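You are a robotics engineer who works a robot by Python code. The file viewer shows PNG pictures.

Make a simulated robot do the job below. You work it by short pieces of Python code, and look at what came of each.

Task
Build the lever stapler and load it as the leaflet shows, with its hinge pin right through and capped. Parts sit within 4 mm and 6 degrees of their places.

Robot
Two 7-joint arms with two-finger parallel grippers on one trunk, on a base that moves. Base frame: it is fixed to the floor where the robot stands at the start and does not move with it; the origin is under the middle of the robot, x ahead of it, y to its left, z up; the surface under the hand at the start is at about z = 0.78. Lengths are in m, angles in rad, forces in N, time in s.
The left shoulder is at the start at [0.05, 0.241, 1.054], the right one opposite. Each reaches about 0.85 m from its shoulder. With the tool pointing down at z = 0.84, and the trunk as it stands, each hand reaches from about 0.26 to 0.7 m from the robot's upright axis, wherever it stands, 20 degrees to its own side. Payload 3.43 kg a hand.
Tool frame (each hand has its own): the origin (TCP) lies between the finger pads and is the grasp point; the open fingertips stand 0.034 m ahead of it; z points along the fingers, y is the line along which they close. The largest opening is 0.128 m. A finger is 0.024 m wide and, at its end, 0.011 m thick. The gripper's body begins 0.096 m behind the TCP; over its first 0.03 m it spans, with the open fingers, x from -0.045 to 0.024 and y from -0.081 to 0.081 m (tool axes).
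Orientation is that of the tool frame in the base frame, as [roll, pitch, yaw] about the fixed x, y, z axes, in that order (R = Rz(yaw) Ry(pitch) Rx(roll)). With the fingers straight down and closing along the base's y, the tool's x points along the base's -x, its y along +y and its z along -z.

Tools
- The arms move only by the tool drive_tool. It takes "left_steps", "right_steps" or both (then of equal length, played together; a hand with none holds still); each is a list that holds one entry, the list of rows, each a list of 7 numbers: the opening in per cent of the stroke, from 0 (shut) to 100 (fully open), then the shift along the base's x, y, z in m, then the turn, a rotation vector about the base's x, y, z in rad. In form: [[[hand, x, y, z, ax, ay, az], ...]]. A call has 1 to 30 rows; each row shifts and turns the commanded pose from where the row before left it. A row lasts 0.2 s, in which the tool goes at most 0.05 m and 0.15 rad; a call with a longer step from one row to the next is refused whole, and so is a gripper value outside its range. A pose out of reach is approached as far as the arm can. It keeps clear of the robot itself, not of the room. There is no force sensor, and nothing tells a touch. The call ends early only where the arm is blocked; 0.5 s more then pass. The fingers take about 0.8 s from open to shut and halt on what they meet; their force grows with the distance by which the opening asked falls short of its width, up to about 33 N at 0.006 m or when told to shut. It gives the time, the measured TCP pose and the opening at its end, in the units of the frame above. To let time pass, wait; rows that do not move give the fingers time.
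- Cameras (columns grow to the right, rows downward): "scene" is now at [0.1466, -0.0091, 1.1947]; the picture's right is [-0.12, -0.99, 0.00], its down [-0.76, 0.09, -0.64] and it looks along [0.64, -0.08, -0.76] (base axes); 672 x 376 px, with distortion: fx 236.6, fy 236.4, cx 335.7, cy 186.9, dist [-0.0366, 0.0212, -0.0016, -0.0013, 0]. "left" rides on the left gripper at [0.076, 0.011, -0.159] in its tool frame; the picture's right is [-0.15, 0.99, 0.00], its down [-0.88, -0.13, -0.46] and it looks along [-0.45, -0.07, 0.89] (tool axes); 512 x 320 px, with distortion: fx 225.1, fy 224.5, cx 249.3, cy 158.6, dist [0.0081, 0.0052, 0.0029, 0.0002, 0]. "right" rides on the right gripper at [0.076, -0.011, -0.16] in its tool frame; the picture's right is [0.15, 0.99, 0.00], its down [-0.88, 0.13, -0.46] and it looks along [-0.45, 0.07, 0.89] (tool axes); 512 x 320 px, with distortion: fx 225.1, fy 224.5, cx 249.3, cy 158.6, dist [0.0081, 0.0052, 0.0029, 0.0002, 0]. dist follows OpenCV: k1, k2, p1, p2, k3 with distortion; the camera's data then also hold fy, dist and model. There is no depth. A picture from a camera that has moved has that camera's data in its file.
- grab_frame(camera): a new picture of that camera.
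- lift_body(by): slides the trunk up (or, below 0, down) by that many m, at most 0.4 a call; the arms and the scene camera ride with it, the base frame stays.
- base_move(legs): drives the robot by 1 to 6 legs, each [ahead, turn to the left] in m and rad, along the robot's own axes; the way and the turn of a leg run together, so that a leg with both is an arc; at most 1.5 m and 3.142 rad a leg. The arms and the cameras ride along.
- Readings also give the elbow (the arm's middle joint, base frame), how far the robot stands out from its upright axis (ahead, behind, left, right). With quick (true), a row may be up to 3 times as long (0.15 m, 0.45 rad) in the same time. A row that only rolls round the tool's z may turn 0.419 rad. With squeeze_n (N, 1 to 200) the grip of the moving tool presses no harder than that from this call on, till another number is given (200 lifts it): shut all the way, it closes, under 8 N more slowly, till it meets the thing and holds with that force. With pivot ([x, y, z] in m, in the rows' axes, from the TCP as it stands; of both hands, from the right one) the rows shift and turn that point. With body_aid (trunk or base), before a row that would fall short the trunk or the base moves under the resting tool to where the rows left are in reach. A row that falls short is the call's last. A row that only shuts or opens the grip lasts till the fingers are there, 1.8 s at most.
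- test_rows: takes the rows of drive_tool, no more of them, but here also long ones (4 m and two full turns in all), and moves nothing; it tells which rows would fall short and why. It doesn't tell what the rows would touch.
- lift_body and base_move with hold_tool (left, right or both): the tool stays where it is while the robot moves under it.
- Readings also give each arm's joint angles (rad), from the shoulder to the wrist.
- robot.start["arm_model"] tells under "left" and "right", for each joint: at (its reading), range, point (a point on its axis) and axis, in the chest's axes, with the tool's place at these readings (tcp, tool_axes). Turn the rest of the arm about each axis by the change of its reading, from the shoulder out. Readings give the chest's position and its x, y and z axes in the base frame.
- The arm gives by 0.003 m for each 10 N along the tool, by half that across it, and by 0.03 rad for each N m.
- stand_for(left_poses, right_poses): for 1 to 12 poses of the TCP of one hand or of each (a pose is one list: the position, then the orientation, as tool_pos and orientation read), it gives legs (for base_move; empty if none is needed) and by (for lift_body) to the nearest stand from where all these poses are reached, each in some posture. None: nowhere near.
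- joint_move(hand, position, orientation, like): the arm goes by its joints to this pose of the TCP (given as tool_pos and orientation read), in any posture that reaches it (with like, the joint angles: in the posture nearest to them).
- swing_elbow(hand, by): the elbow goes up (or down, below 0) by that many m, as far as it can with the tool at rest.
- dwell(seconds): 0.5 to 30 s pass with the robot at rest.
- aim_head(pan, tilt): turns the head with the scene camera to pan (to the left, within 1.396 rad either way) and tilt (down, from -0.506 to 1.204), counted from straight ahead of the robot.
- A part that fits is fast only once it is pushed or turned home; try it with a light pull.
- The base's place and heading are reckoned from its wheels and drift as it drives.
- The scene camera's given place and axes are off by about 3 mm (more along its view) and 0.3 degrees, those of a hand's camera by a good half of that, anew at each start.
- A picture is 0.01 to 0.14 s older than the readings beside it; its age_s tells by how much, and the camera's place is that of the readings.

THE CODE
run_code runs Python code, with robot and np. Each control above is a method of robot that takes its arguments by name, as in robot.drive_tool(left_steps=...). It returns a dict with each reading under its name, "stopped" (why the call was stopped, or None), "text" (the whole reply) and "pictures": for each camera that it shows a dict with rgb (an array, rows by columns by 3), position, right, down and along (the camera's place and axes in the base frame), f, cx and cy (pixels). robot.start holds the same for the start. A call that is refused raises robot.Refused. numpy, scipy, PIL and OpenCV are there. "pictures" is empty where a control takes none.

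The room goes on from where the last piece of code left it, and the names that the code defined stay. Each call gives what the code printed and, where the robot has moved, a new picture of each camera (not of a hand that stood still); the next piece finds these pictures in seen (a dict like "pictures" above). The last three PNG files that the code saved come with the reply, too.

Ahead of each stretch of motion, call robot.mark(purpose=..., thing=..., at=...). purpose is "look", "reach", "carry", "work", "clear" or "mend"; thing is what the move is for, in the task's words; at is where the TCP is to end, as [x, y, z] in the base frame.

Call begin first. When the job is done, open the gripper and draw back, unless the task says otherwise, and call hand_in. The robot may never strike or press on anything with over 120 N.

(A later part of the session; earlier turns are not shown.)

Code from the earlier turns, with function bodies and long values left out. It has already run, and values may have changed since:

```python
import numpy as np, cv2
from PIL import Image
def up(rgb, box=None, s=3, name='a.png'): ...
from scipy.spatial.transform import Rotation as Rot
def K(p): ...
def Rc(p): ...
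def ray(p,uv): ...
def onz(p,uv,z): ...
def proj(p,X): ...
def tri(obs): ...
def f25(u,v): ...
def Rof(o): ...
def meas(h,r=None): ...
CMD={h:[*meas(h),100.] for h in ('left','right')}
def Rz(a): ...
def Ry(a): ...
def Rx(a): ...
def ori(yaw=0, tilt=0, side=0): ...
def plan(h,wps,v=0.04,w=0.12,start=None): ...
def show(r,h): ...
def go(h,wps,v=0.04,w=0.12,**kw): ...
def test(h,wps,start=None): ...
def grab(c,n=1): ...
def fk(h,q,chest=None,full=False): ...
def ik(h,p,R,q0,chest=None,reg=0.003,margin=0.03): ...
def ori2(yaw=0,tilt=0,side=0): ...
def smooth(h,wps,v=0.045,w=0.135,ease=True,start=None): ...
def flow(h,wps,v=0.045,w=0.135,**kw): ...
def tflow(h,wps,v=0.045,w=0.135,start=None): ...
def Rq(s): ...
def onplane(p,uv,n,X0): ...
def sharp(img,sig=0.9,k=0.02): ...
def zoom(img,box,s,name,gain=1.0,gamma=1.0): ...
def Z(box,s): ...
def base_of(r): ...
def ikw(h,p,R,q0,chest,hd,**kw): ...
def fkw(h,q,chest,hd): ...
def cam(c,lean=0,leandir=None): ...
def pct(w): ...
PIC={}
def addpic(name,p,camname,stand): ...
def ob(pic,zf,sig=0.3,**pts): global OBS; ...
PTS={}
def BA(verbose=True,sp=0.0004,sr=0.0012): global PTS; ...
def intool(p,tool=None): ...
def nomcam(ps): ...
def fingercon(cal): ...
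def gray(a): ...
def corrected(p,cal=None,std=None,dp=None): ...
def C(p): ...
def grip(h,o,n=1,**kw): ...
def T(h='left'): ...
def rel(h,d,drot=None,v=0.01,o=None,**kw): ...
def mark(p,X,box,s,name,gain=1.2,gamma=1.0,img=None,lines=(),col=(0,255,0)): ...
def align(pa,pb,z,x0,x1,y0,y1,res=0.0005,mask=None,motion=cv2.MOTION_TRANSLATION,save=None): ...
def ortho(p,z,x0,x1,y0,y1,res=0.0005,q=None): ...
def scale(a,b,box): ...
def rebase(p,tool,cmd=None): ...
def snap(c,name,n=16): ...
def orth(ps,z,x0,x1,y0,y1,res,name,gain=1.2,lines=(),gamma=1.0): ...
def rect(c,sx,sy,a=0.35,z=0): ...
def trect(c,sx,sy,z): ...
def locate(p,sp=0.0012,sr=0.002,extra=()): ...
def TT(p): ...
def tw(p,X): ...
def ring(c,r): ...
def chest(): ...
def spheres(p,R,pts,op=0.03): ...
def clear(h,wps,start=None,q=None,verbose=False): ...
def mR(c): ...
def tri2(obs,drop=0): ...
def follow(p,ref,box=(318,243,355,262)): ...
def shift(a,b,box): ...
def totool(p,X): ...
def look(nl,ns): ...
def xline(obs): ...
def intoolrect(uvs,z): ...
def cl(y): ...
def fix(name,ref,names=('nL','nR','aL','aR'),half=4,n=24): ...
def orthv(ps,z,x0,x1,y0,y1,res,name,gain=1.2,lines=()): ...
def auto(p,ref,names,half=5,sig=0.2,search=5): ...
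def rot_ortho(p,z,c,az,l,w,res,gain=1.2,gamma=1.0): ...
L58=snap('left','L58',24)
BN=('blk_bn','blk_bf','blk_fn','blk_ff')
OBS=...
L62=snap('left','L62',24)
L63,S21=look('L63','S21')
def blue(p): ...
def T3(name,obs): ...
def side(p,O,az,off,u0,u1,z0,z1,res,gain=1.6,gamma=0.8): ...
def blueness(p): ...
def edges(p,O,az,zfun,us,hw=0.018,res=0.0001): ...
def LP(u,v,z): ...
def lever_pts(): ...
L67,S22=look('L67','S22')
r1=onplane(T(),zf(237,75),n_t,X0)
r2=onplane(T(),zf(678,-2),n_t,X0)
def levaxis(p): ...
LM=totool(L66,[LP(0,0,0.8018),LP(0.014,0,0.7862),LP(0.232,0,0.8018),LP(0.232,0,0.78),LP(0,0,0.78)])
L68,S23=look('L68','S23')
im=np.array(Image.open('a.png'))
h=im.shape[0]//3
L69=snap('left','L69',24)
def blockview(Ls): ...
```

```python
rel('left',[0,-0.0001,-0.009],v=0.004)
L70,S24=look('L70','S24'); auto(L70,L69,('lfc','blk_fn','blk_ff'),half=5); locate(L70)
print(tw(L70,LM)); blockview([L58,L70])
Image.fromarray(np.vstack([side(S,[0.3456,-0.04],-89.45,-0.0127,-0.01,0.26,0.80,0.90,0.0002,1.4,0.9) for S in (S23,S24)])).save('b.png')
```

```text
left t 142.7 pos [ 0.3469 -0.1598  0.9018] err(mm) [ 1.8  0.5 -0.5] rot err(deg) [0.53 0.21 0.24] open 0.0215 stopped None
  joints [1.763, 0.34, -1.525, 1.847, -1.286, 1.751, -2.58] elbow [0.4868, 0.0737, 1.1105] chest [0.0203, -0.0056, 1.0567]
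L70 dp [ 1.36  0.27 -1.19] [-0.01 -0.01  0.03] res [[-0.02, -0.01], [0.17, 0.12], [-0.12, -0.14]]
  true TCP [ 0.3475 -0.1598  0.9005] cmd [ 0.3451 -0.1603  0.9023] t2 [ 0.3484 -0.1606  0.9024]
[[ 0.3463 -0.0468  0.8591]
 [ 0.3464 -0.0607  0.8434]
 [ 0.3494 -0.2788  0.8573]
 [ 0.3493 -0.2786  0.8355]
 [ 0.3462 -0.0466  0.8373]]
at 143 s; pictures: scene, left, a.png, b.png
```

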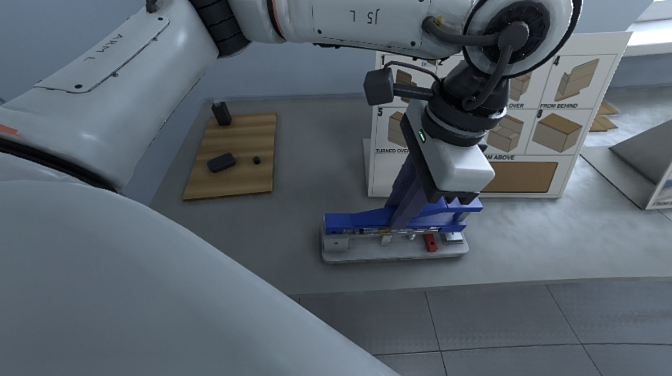

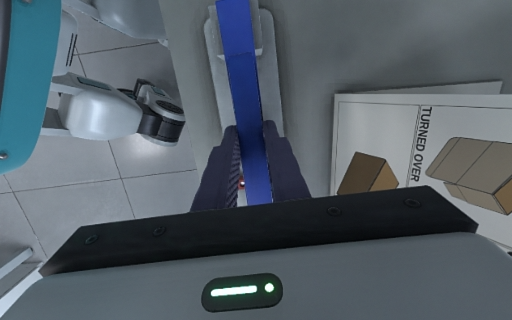

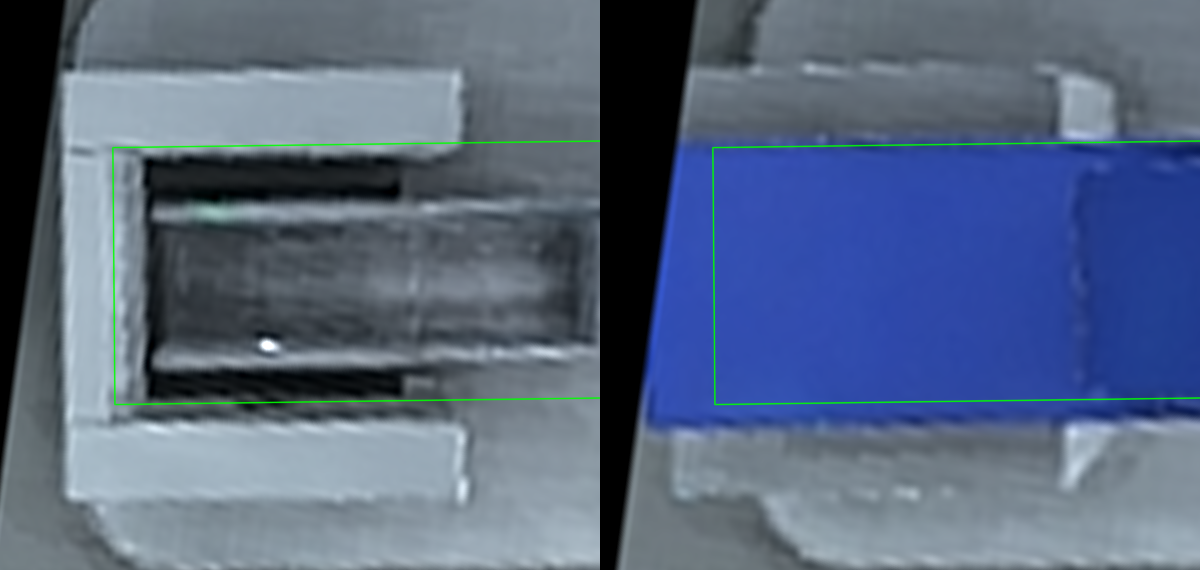

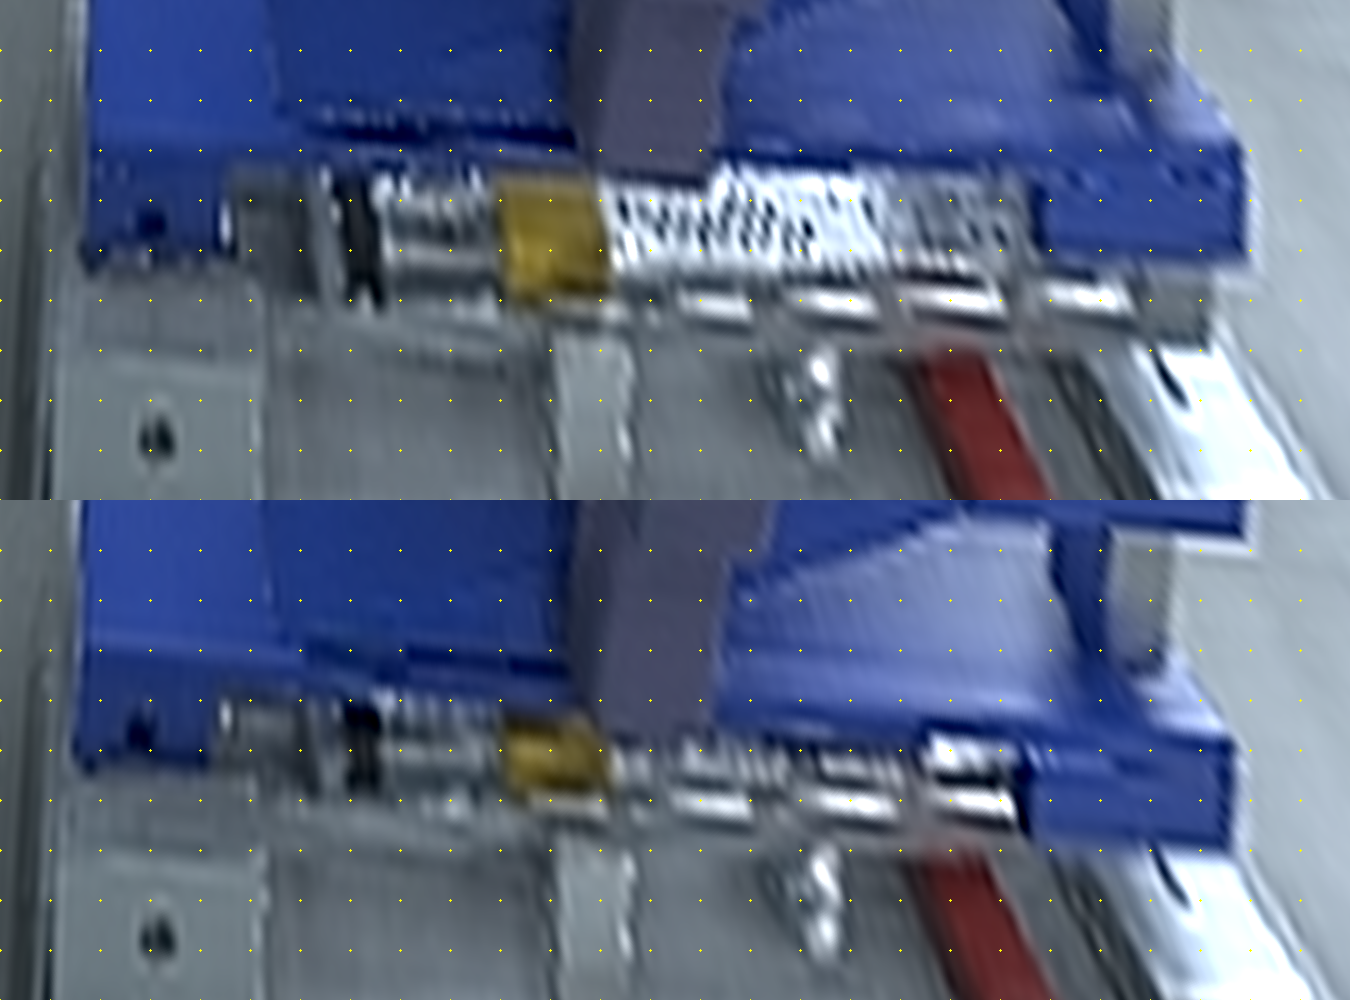

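```python
robot.mark(purpose='mend',thing='lever',at=[0.3462,-0.161,0.891])
go('left',[(CMD['left'][0]+[-0.0002,-0.0003,0.003],None,None,0.003),(CMD['left'][0]+[-0.0005,-0.0032,0.0032],None,None,0.003)])
L71,S25=look('L71','S25'); auto(L71,L69,('lfc','blk_fn','blk_ff'),half=5); locate(L71)
blockview([L58,L71])
Image.fromarray(np.vstack([side(S,[0.3456,-0.04],-89.45,-0.0127,-0.01,0.26,0.80,0.90,0.0002,1.4,0.9) for S in (S23,S25)])).save('b.png')
zoom(L71['sh'],(176,0,336,210),5,'c.png',1.4,0.85)
```

```text
left t 143.5 pos [ 0.3464 -0.1634  0.9036] err(mm) [ 1.8  0.1 -1.9] rot err(deg) [0.13 0.21 0.12] open 0.0209 stopped None
  joints [1.765, 0.335, -1.52, 1.841, -1.286, 1.749, -2.58] elbow [0.4839, 0.0716, 1.1139] chest [0.0204, -0.0057, 1.0567]
L71 dp [-0.14  0.39  0.05] [-0.05  0.04 -0.08] res [[-0.08, 0.19], [0.06, 0.08], [-0.0, -0.23]]
  true TCP [ 0.3463 -0.163   0.9036] cmd [ 0.3446 -0.1635  0.9055] t2 [ 0.3476 -0.1628  0.9044]
at 144 s; pictures: scene, left, a.png, b.png, c.png
```

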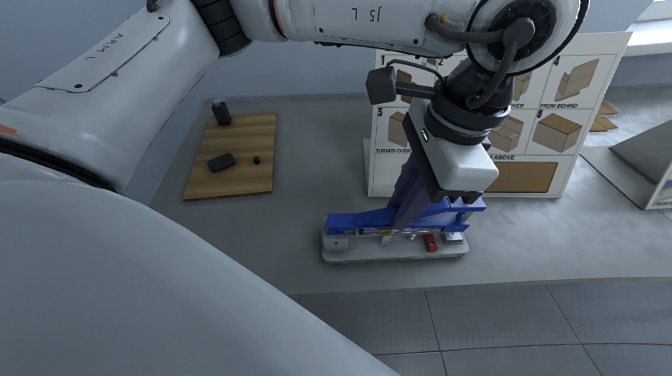

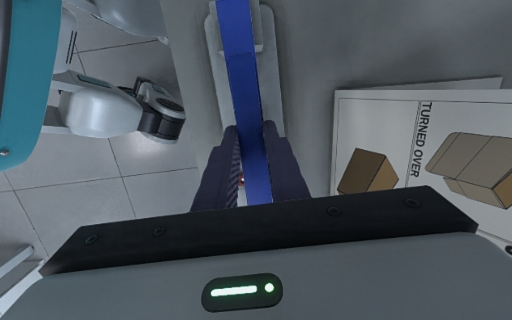

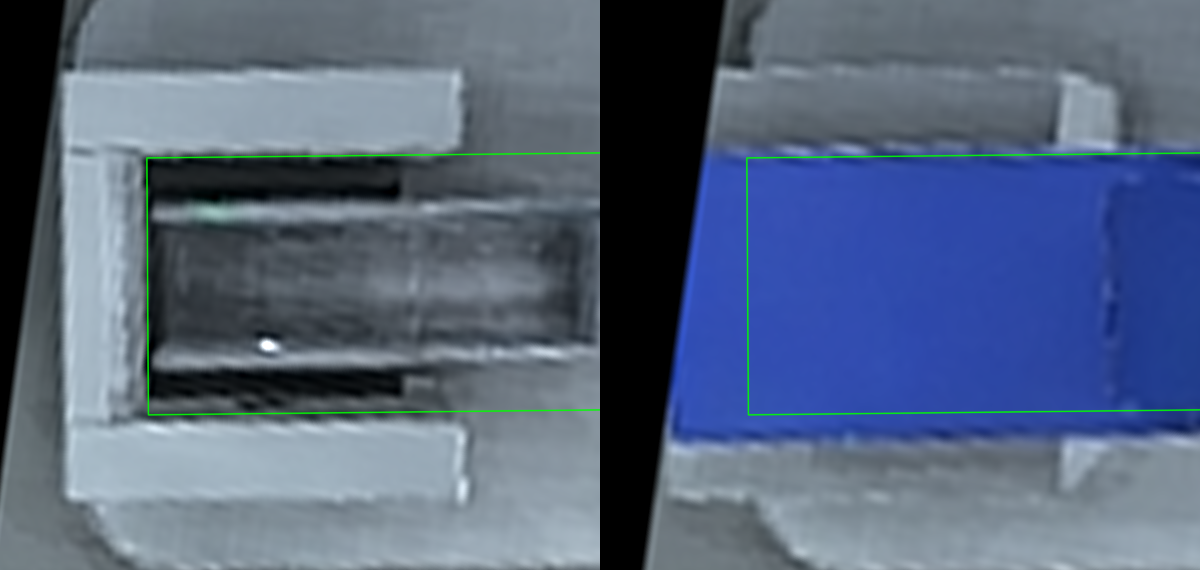

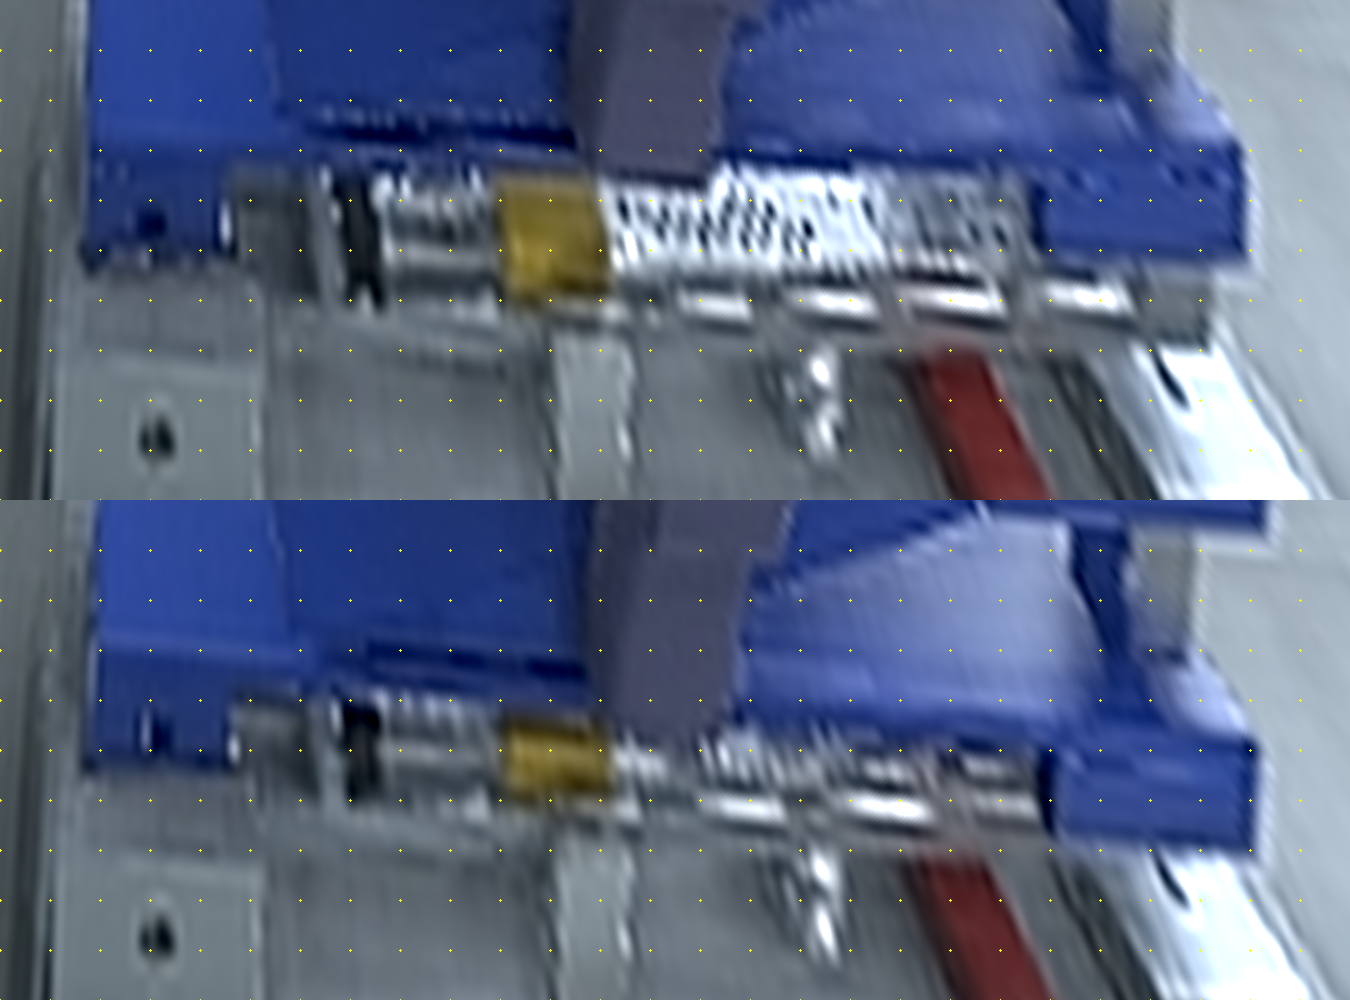

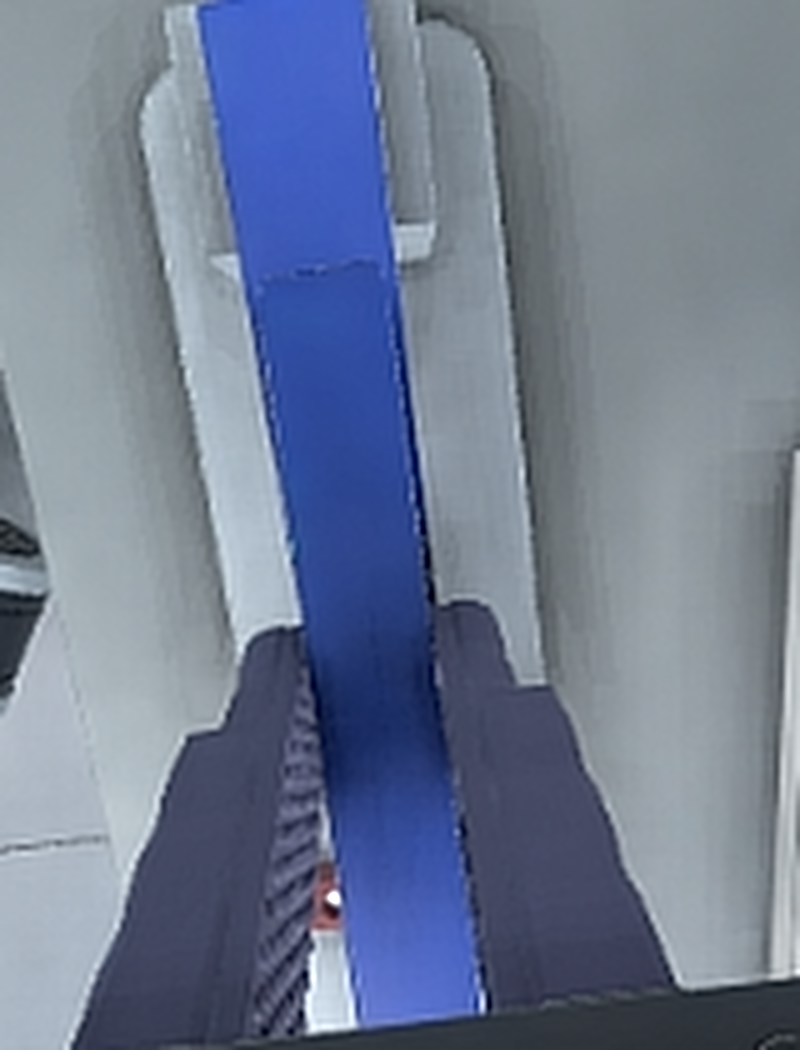

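```python
def about(piv,rv,d=(0,0,0),base=None):
    p,R=(base or CMD['left'])[:2]; Q=Rot.from_rotvec(np.radians(rv)).as_matrix(); return piv+Q@(p-piv)+np.array(d),Q@R
piv=np.array([0.3465,-0.281,0.835])
p,R=about(piv,[-1.5,0,0],[-0.0002,0,0]); print(p-CMD['left'][0])
go('left',[(p,R,None,0.002)],w=0.012)
L72,S26=look('L72','S26'); auto(L72,L71,('lfc','blk_fn','blk_ff'),half=5); locate(L72)
blockview([L71,L72])
Image.fromarray(np.vstack([side(S,[0.3456,-0.04],-89.45,-0.0127,-0.01,0.26,0.80,0.90,0.0002,1.4,0.9) for S in (S25,S26)])).save('b.png')
```

```text
[-0.0002  0.0018 -0.0031]
left t 144.4 pos [ 0.3453 -0.162   0.9026] err(mm) [ 0.9 -0.3  0.2] rot err(deg) [ 0.43 -0.16 -0.21] open 0.0209 stopped None
  joints [1.761, 0.347, -1.517, 1.869, -1.3, 1.733, -2.573] elbow [0.4876, 0.0719, 1.1138] chest [0.0204, -0.0058, 1.0568]
L72 dp [ 0.35 -0.02  0.05] [0.07 0.01 0.01] res [[-0.0, -0.21], [-0.2, -0.24], [0.2, 0.38]]
  true TCP [ 0.3453 -0.1619  0.9022] cmd [ 0.3444 -0.1617  0.9024] t2 [ 0.3473 -0.1627  0.9029]
at 144 s; pictures: scene, a.png, b.png
```

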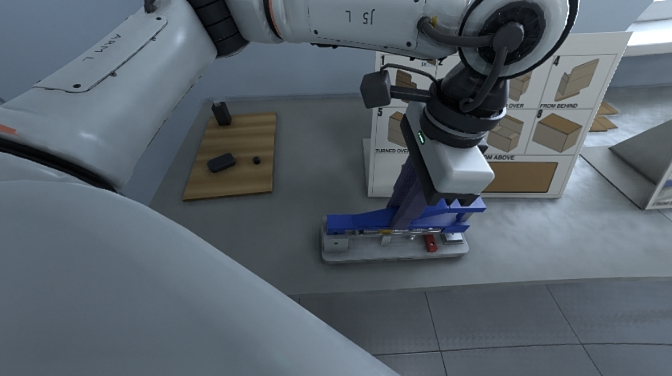

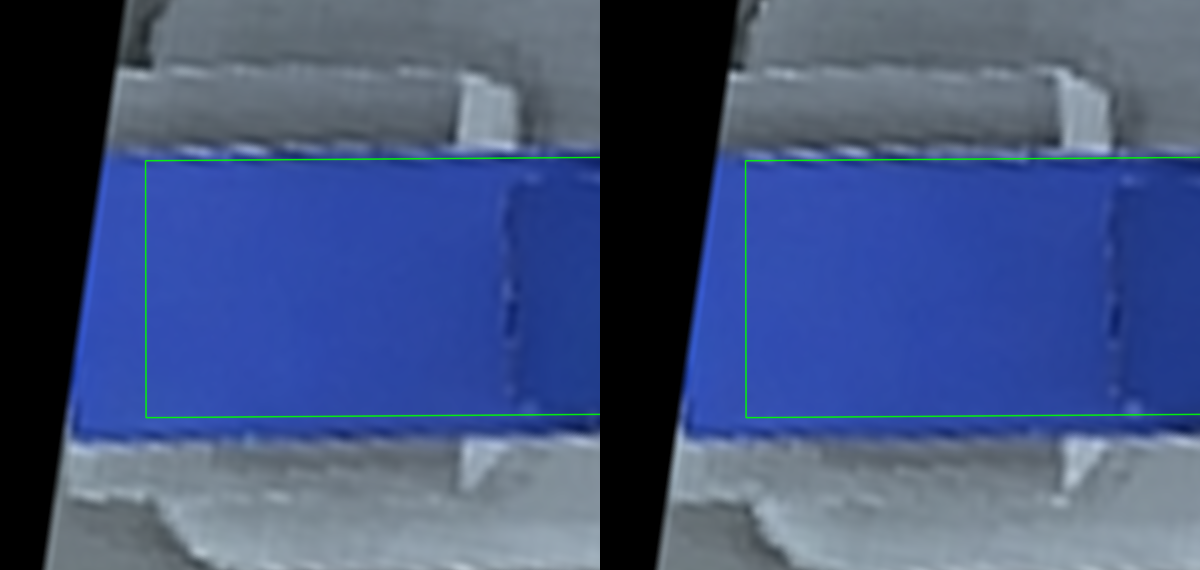

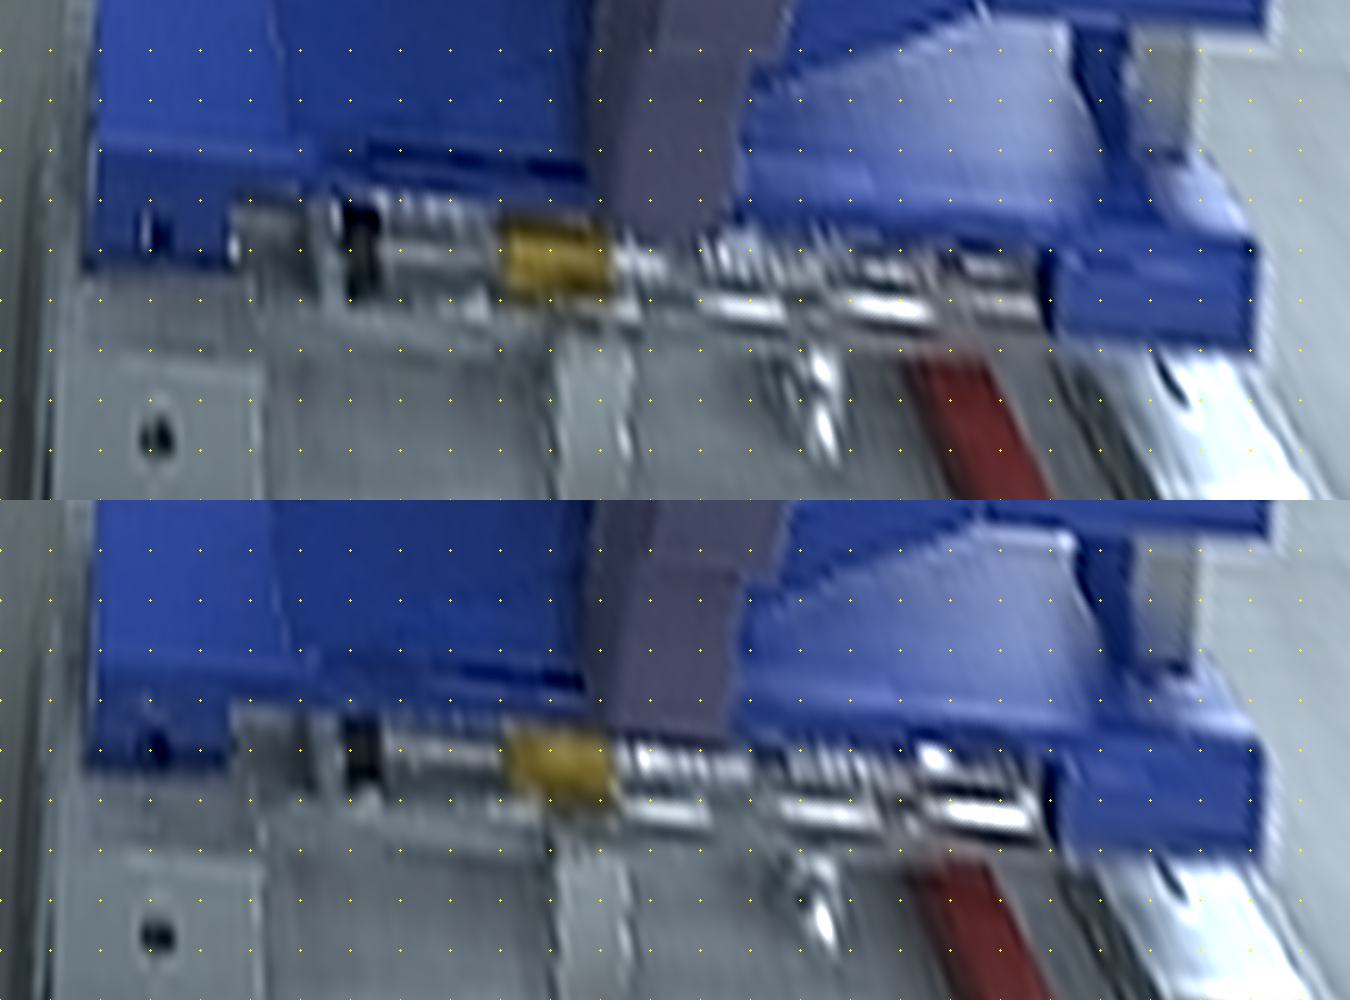

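```python
cands=[]
for n,p in PIC.items():
    if n[0]=='L' and 'avg' in p:
        uv=proj(C(p),[[0.3455,-0.045,0.846]])[0]; d=np.array([0.3455,-0.045,0.846])-np.array(C(p)['position'])
        if 0<uv[0]<512 and 0<uv[1]<205 and d@np.array(C(p)['along'])>0: print(n,np.round(uv),np.round(C(p)['position'],3))
a=zoom(L63['sh'],(205,22,275,92),12,'a.png',1.5,0.9); b=zoom(L62['sh'],(200,0,270,70),12,'a.png',1.5,0.9)
Image.fromarray(np.hstack([a,b])).save('a.png')
```

```text
L1 [125. 124.] [0.258 0.174 1.201]
L2 [237.  71.] [ 0.331 -0.006  1.202]
L5 [121. 146.] [ 0.416 -0.18   1.045]
L6 [ 35. 179.] [ 0.423 -0.241  1.011]
L7 [ 26. 187.] [ 0.424 -0.239  1.   ]
L8 [ 19. 188.] [ 0.422 -0.24   0.996]
L9 [ 26. 186.] [ 0.423 -0.239  1.   ]
L10 [ 18. 190.] [ 0.423 -0.239  0.994]
L32 [266. 202.] [ 0.341 -0.365  1.007]
L58 [233.  11.] [ 0.355 -0.067  1.05 ]
L59 [231.   8.] [ 0.356 -0.069  1.045]
L60 [230.   7.] [ 0.355 -0.069  1.038]
L61 [231.   5.] [ 0.355 -0.07   1.035]
L62 [231.   4.] [ 0.354 -0.07   1.032]
L63 [234.  36.] [ 0.357 -0.052  1.06 ]
L67 [235.  11.] [ 0.357 -0.111  1.1  ]
L68 [233.   8.] [ 0.357 -0.108  1.082]
L69 [234.   8.] [ 0.356 -0.108  1.079]
L70 [232.   6.] [ 0.357 -0.108  1.071]
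L71 [233.   2.] [ 0.356 -0.111  1.074]
L72 [233.   0.] [ 0.354 -0.106  1.072]
at 144 s; pictures: a.png
```

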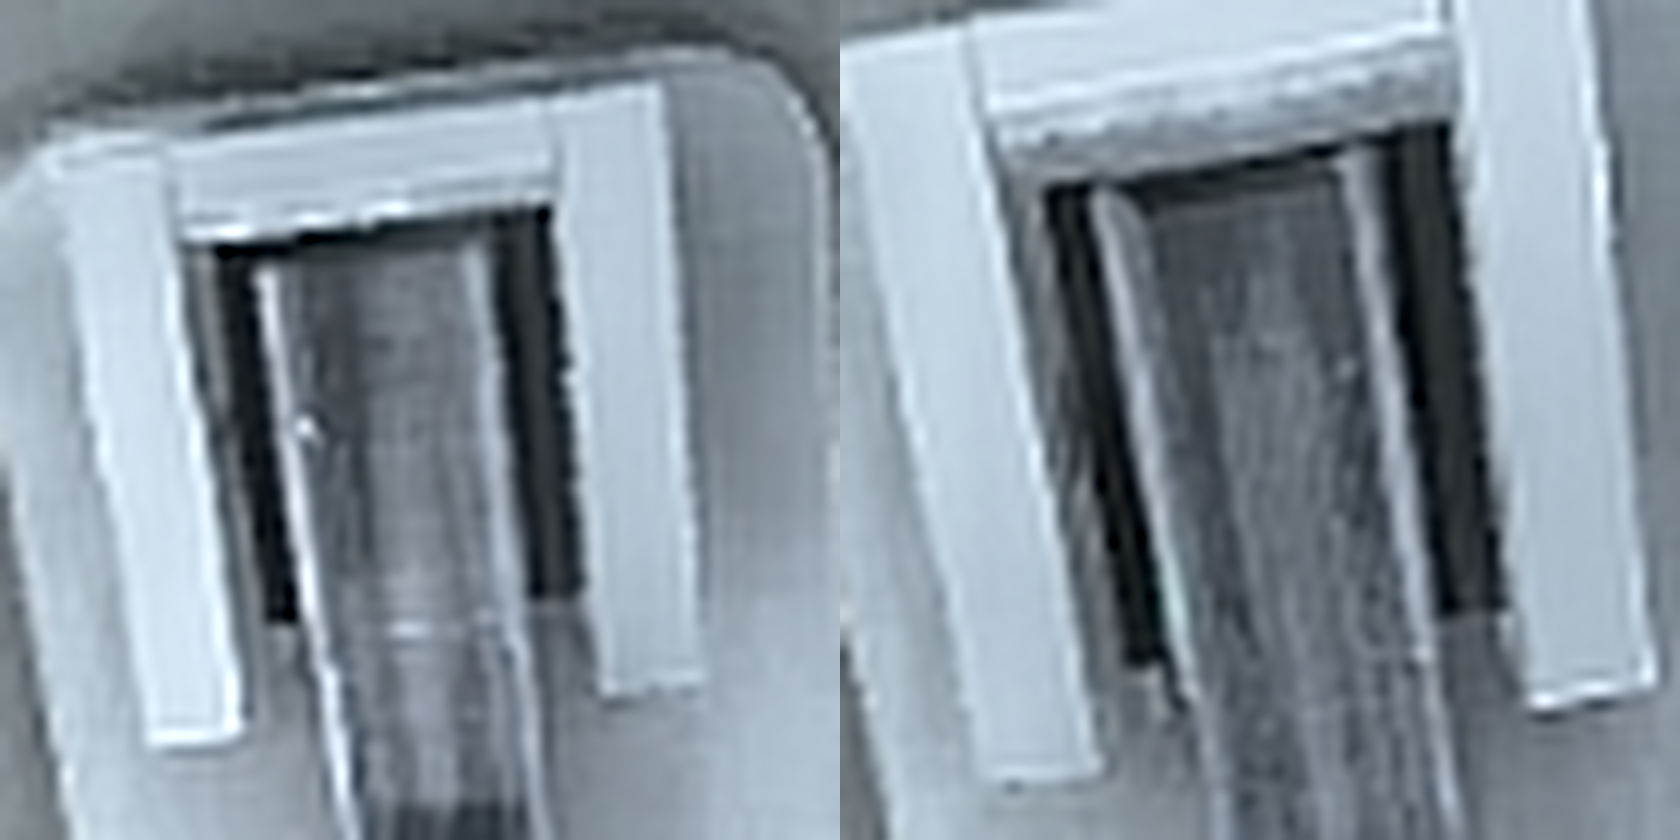

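```python
OBS=[o for o in OBS if o[0]!='L63']; L63['dp']=np.zeros(6)
ob('L63',Z((205,22),12),blk_bn=(52,152),blk_bf=(660,83),blk_fn=(148,752),blk_ff=(705,685)); auto(L63,L58,('lfc',),half=7); locate(L63)
ims=[]
for L in (L63,L58,L62):
    im=rot_ortho(L,0.8463,(0.3455,-0.061),-89.65,0.05,0.05,0.00008,1.4,0.9).copy()
    for k in range(-25,26,1): cv2.line(im,(int(round(312.5+k*12.5)),0),(int(round(312.5+k*12.5)),14 if k%5==0 else 6),(255,255,0),1); cv2.line(im,(0,int(round(312.5+k*12.5))),(14 if k%5==0 else 6,int(round(312.5+k*12.5))),(255,255,0),1)
    ims.append(im)
Image.fromarray(np.hstack(ims)).save('a.png')
for im in ims: print(np.round(gray(im)[250:380,40:200:4].mean(0)).astype(int))
print(np.round(-61-(np.arange(40,200,4)-312.5)*0.08,1))
```

```text
L63 dp [-0.81  0.59 -0.72] [ 0.02 -0.02  0.08] res [[-0.14, 0.31], [-0.09, -0.1], [0.21, -0.34], [-0.1, 0.14], [0.06, -0.05]]
  true TCP [ 0.3511 -0.127   0.9003] cmd [ 0.352 -0.128  0.902] t2 [ 0.3518 -0.1268  0.9014]
[103 136 135 106  81  87 119 158 186 195 190 182 180 181 182 181 179 179 181 185 187 184 181 187 205 205 163  95  40  24  31  40  49  62  75  86  91  92  91
  92]
[ 96  93  90  85  78  82 115 168 207 214 206 200 200 201 201 200 198 196 200 209 212 203 196 199 200 185 162 149 146 148 151 139 104  59  34  33  39  45  57
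  70]
[  0   0   0   0   0   0   0   0  14  54 102 146 187 206 205 202 202 200 201 210 214 201 186 185 191 190 174 153 142 138 131 128 135 127  85  40  32  41  44
  48]
[-39.2 -39.5 -39.8 -40.2 -40.5 -40.8 -41.1 -41.4 -41.8 -42.1 -42.4 -42.7 -43.  -43.4 -43.7 -44.  -44.3 -44.6 -45.  -45.3 -45.6 -45.9 -46.2 -46.6 -46.9 -47.2
 -47.5 -47.8 -48.2 -48.5 -48.8 -49.1 -49.4 -49.8 -50.1 -50.4 -50.7 -51.  -51.4 -51.7]
at 144 s; pictures: a.png
```

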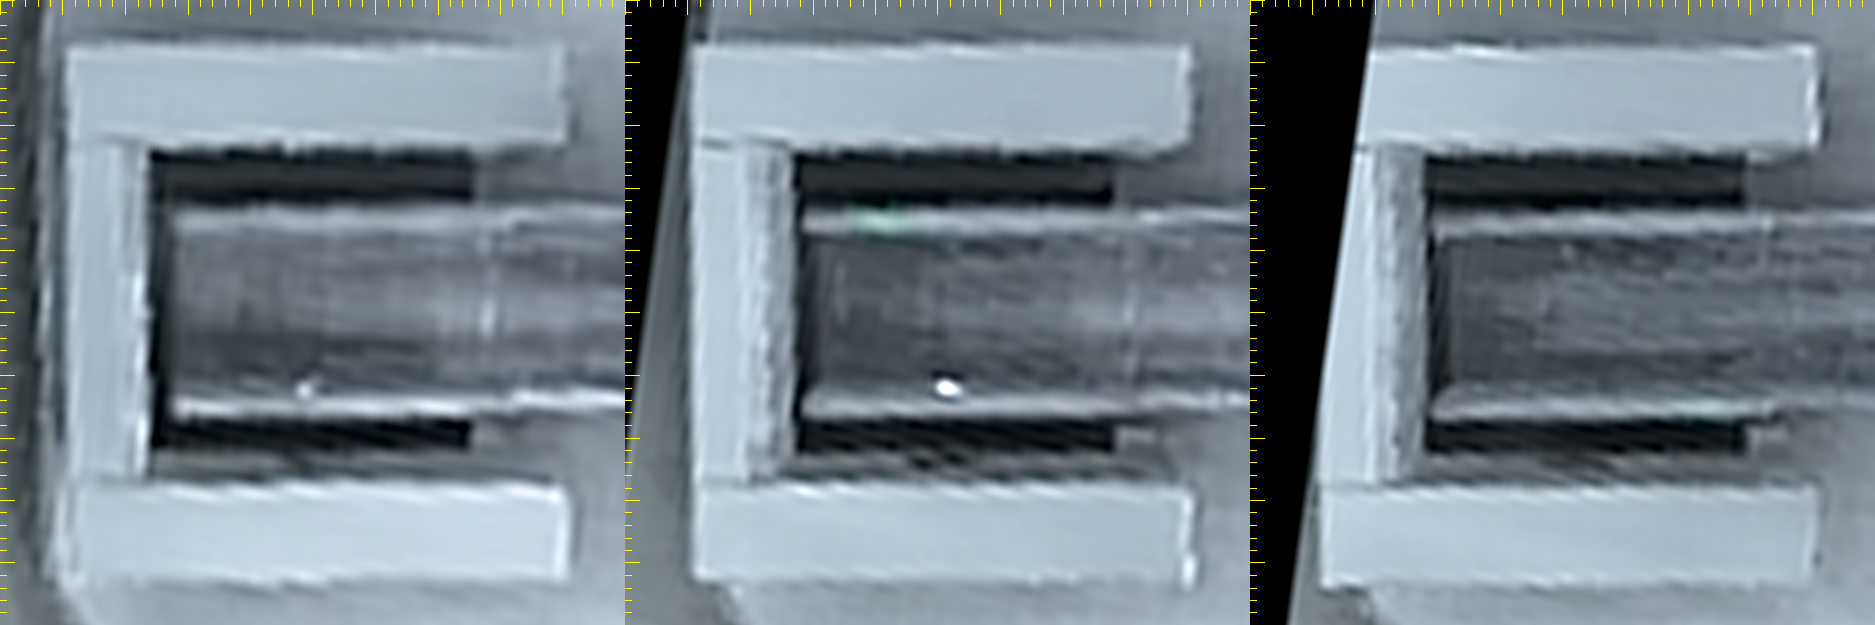

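```python
p0,R0c=CMD['left'][:2]
pa=p0+[0,0,0.003]; pb=p0+[0.0001,-0.0018,0.003]
pc_,Rc_=about(piv,[-0.8,0,0],[0.0001,-0.0018,0])
go('left',[(pa,None,None,0.003),(pb,None,None,0.002),(pc_,Rc_,None,0.0025)],w=0.012)
L73,S27=look('L73','S27'); auto(L73,L71,('lfc','blk_fn','blk_ff'),half=5); locate(L73)
blockview([L72,L73])
Image.fromarray(np.vstack([side(S,[0.3456,-0.04],-89.45,-0.0127,-0.01,0.26,0.80,0.90,0.0002,1.4,0.9) for S in (S26,S27)])).save('b.png')
```

```text
left t 145.5 pos [ 0.346  -0.1621  0.9007] err(mm) [1.5 0.5 0. ] rot err(deg) [ 0.6  -0.11 -0.2 ] open 0.0209 stopped None
  joints [1.758, 0.354, -1.515, 1.876, -1.311, 1.724, -2.571] elbow [0.4887, 0.0742, 1.1137] chest [0.0201, -0.0057, 1.0568]
L73 dp [ 0.24 -0.45  0.4 ] [0.07 0.03 0.03] res [[-0.05, -0.18], [-0.25, -0.05], [0.29, 0.2]]
  true TCP [ 0.3456 -0.1628  0.9007] cmd [ 0.3445 -0.1626  0.9007] t2 [ 0.3464 -0.1629  0.9018]
at 146 s; pictures: scene, a.png, b.png
```

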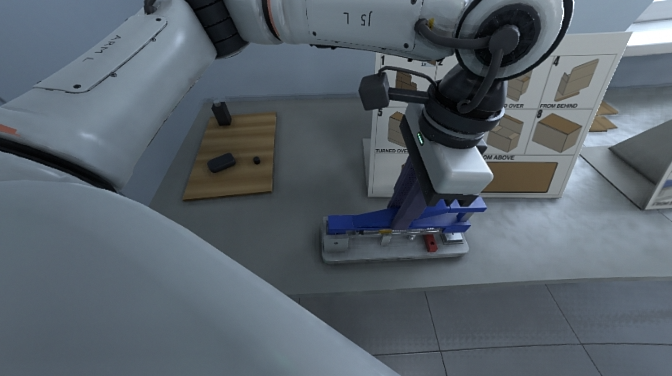

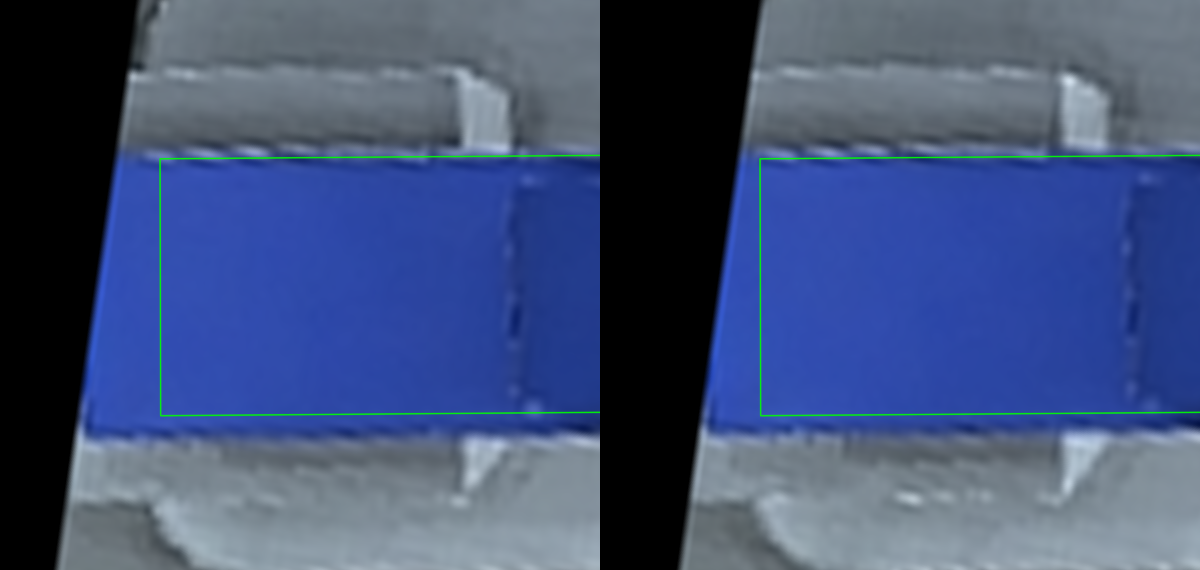

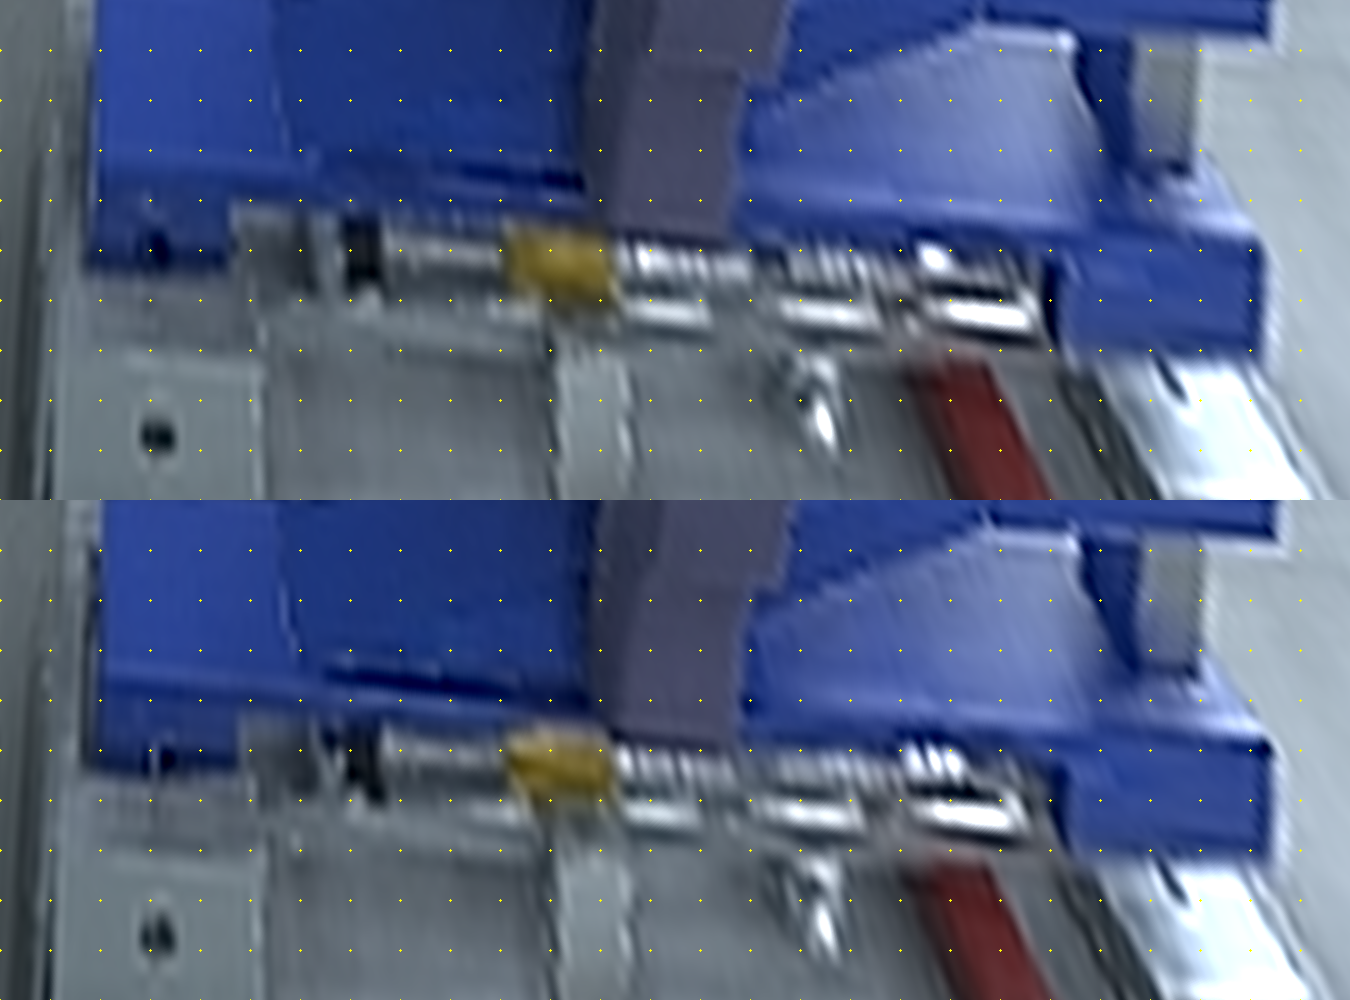

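```python
p,R=about(piv,[-1.3,0,0],[0.0001,0,0.001]); print(p-CMD['left'][0])
go('left',[(p,R,None,0.002)],w=0.01)
L74,S28=look('L74','S28'); auto(L74,L73,('lfc','blk_fn','blk_ff'),half=5); locate(L74)
blockview([L73,L74])
Image.fromarray(np.vstack([side(S,[0.3456,-0.04],-89.45,-0.0127,-0.01,0.26,0.80,0.90,0.0002,1.4,0.9) for S in (S27,S28)])).save('b.png')
```

```text
[ 0.0001  0.0015 -0.0017]
left t 146.4 pos [ 0.3454 -0.1601  0.8997] err(mm) [0.8 1.  0.7] rot err(deg) [ 0.64 -0.23 -0.1 ] open 0.0215 stopped None
  joints [1.754, 0.372, -1.511, 1.906, -1.325, 1.709, -2.564] elbow [0.4893, 0.0785, 1.1125] chest [0.0201, -0.0058, 1.0568]
L74 dp [ 0.38 -0.59  0.88] [0.06 0.01 0.03] res [[-0.0, -0.15], [-0.24, -0.05], [0.25, 0.18]]
  true TCP [ 0.3455 -0.1612  0.8999] cmd [ 0.3446 -0.1611  0.899 ] t2 [ 0.346  -0.1602  0.8996]
at 146 s; pictures: scene, a.png, b.png
```

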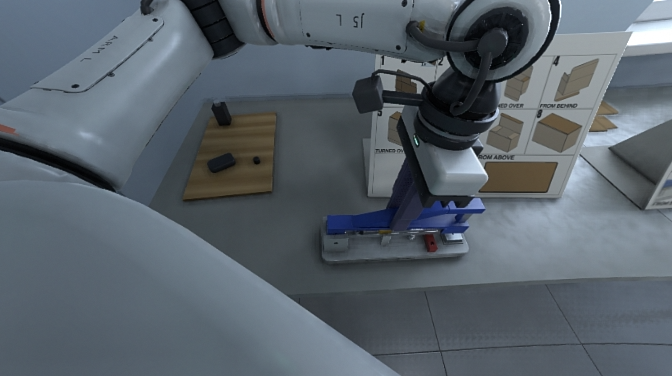

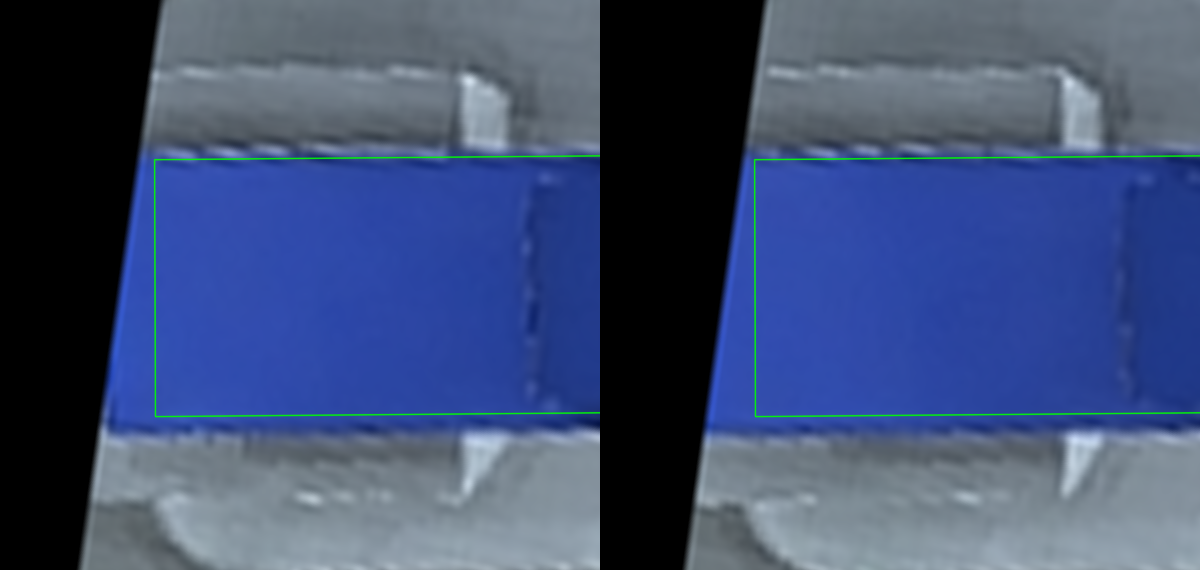

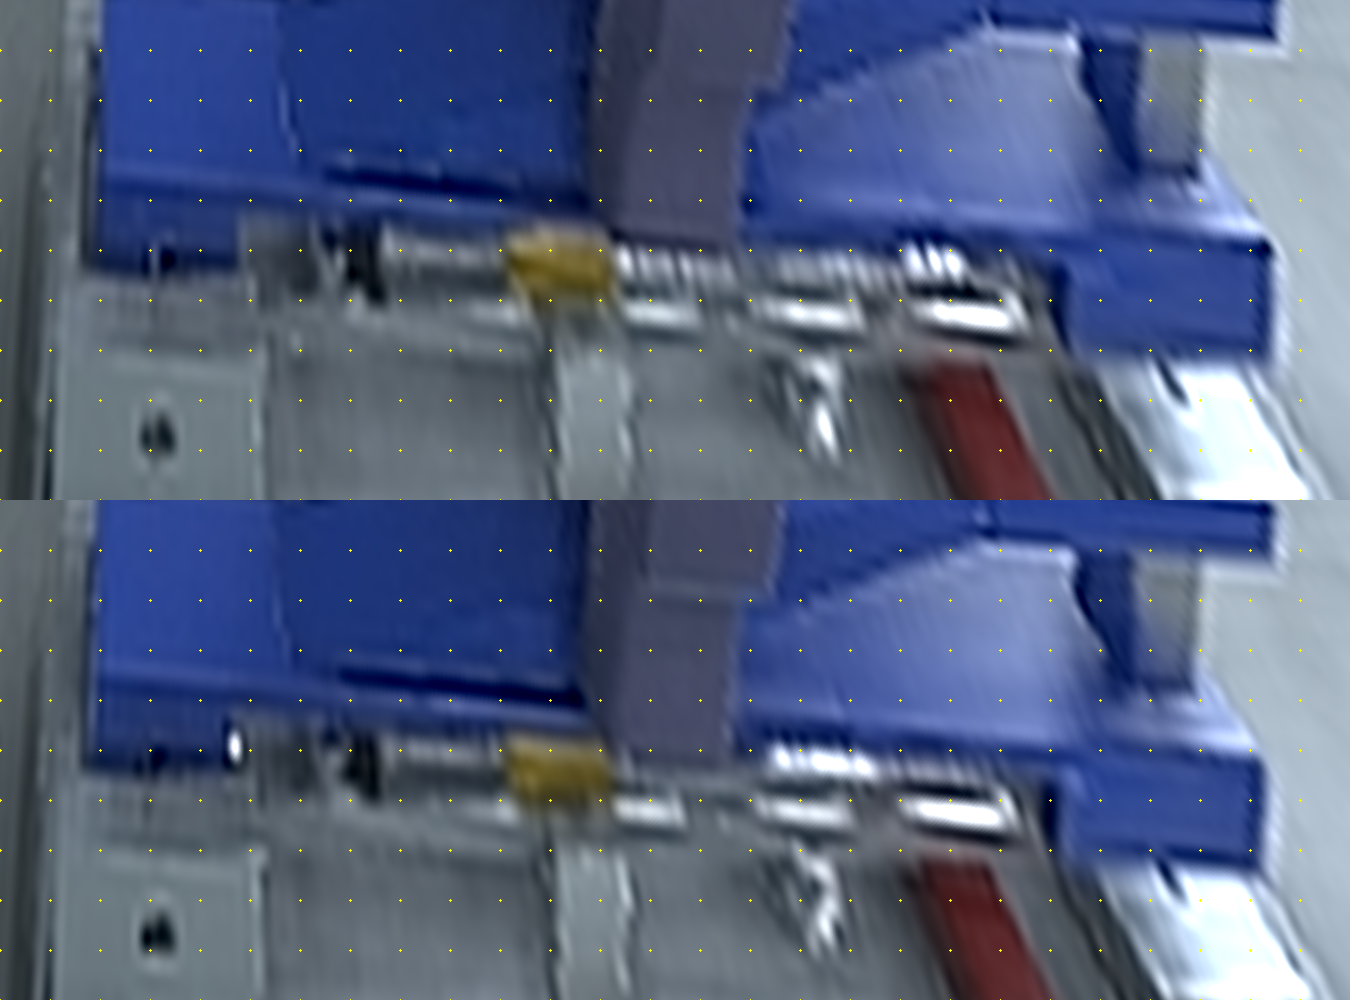

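```python
Ss=(S22,S23,S24,S25,S26,S27,S28)
ims=[]
for S in Ss:
    im=rot_ortho(S,0.826,(0.333,-0.125),-89.65,0.13,0.036,0.0001,1.7,0.9).copy(); cv2.line(im,(0,140),(1300,140),(0,255,0),1); ims.append(im[40:260])
Image.fromarray(np.vstack(ims)).save('a.png')
zoom(S28['sh'],(315,205,405,260),15,'b.png',1.7,0.9)
zoom(L74['sh'],(200,0,290,110),10,'c.png',1.4,0.85)
```

```text
at 146 s; pictures: a.png, b.png, c.png
```

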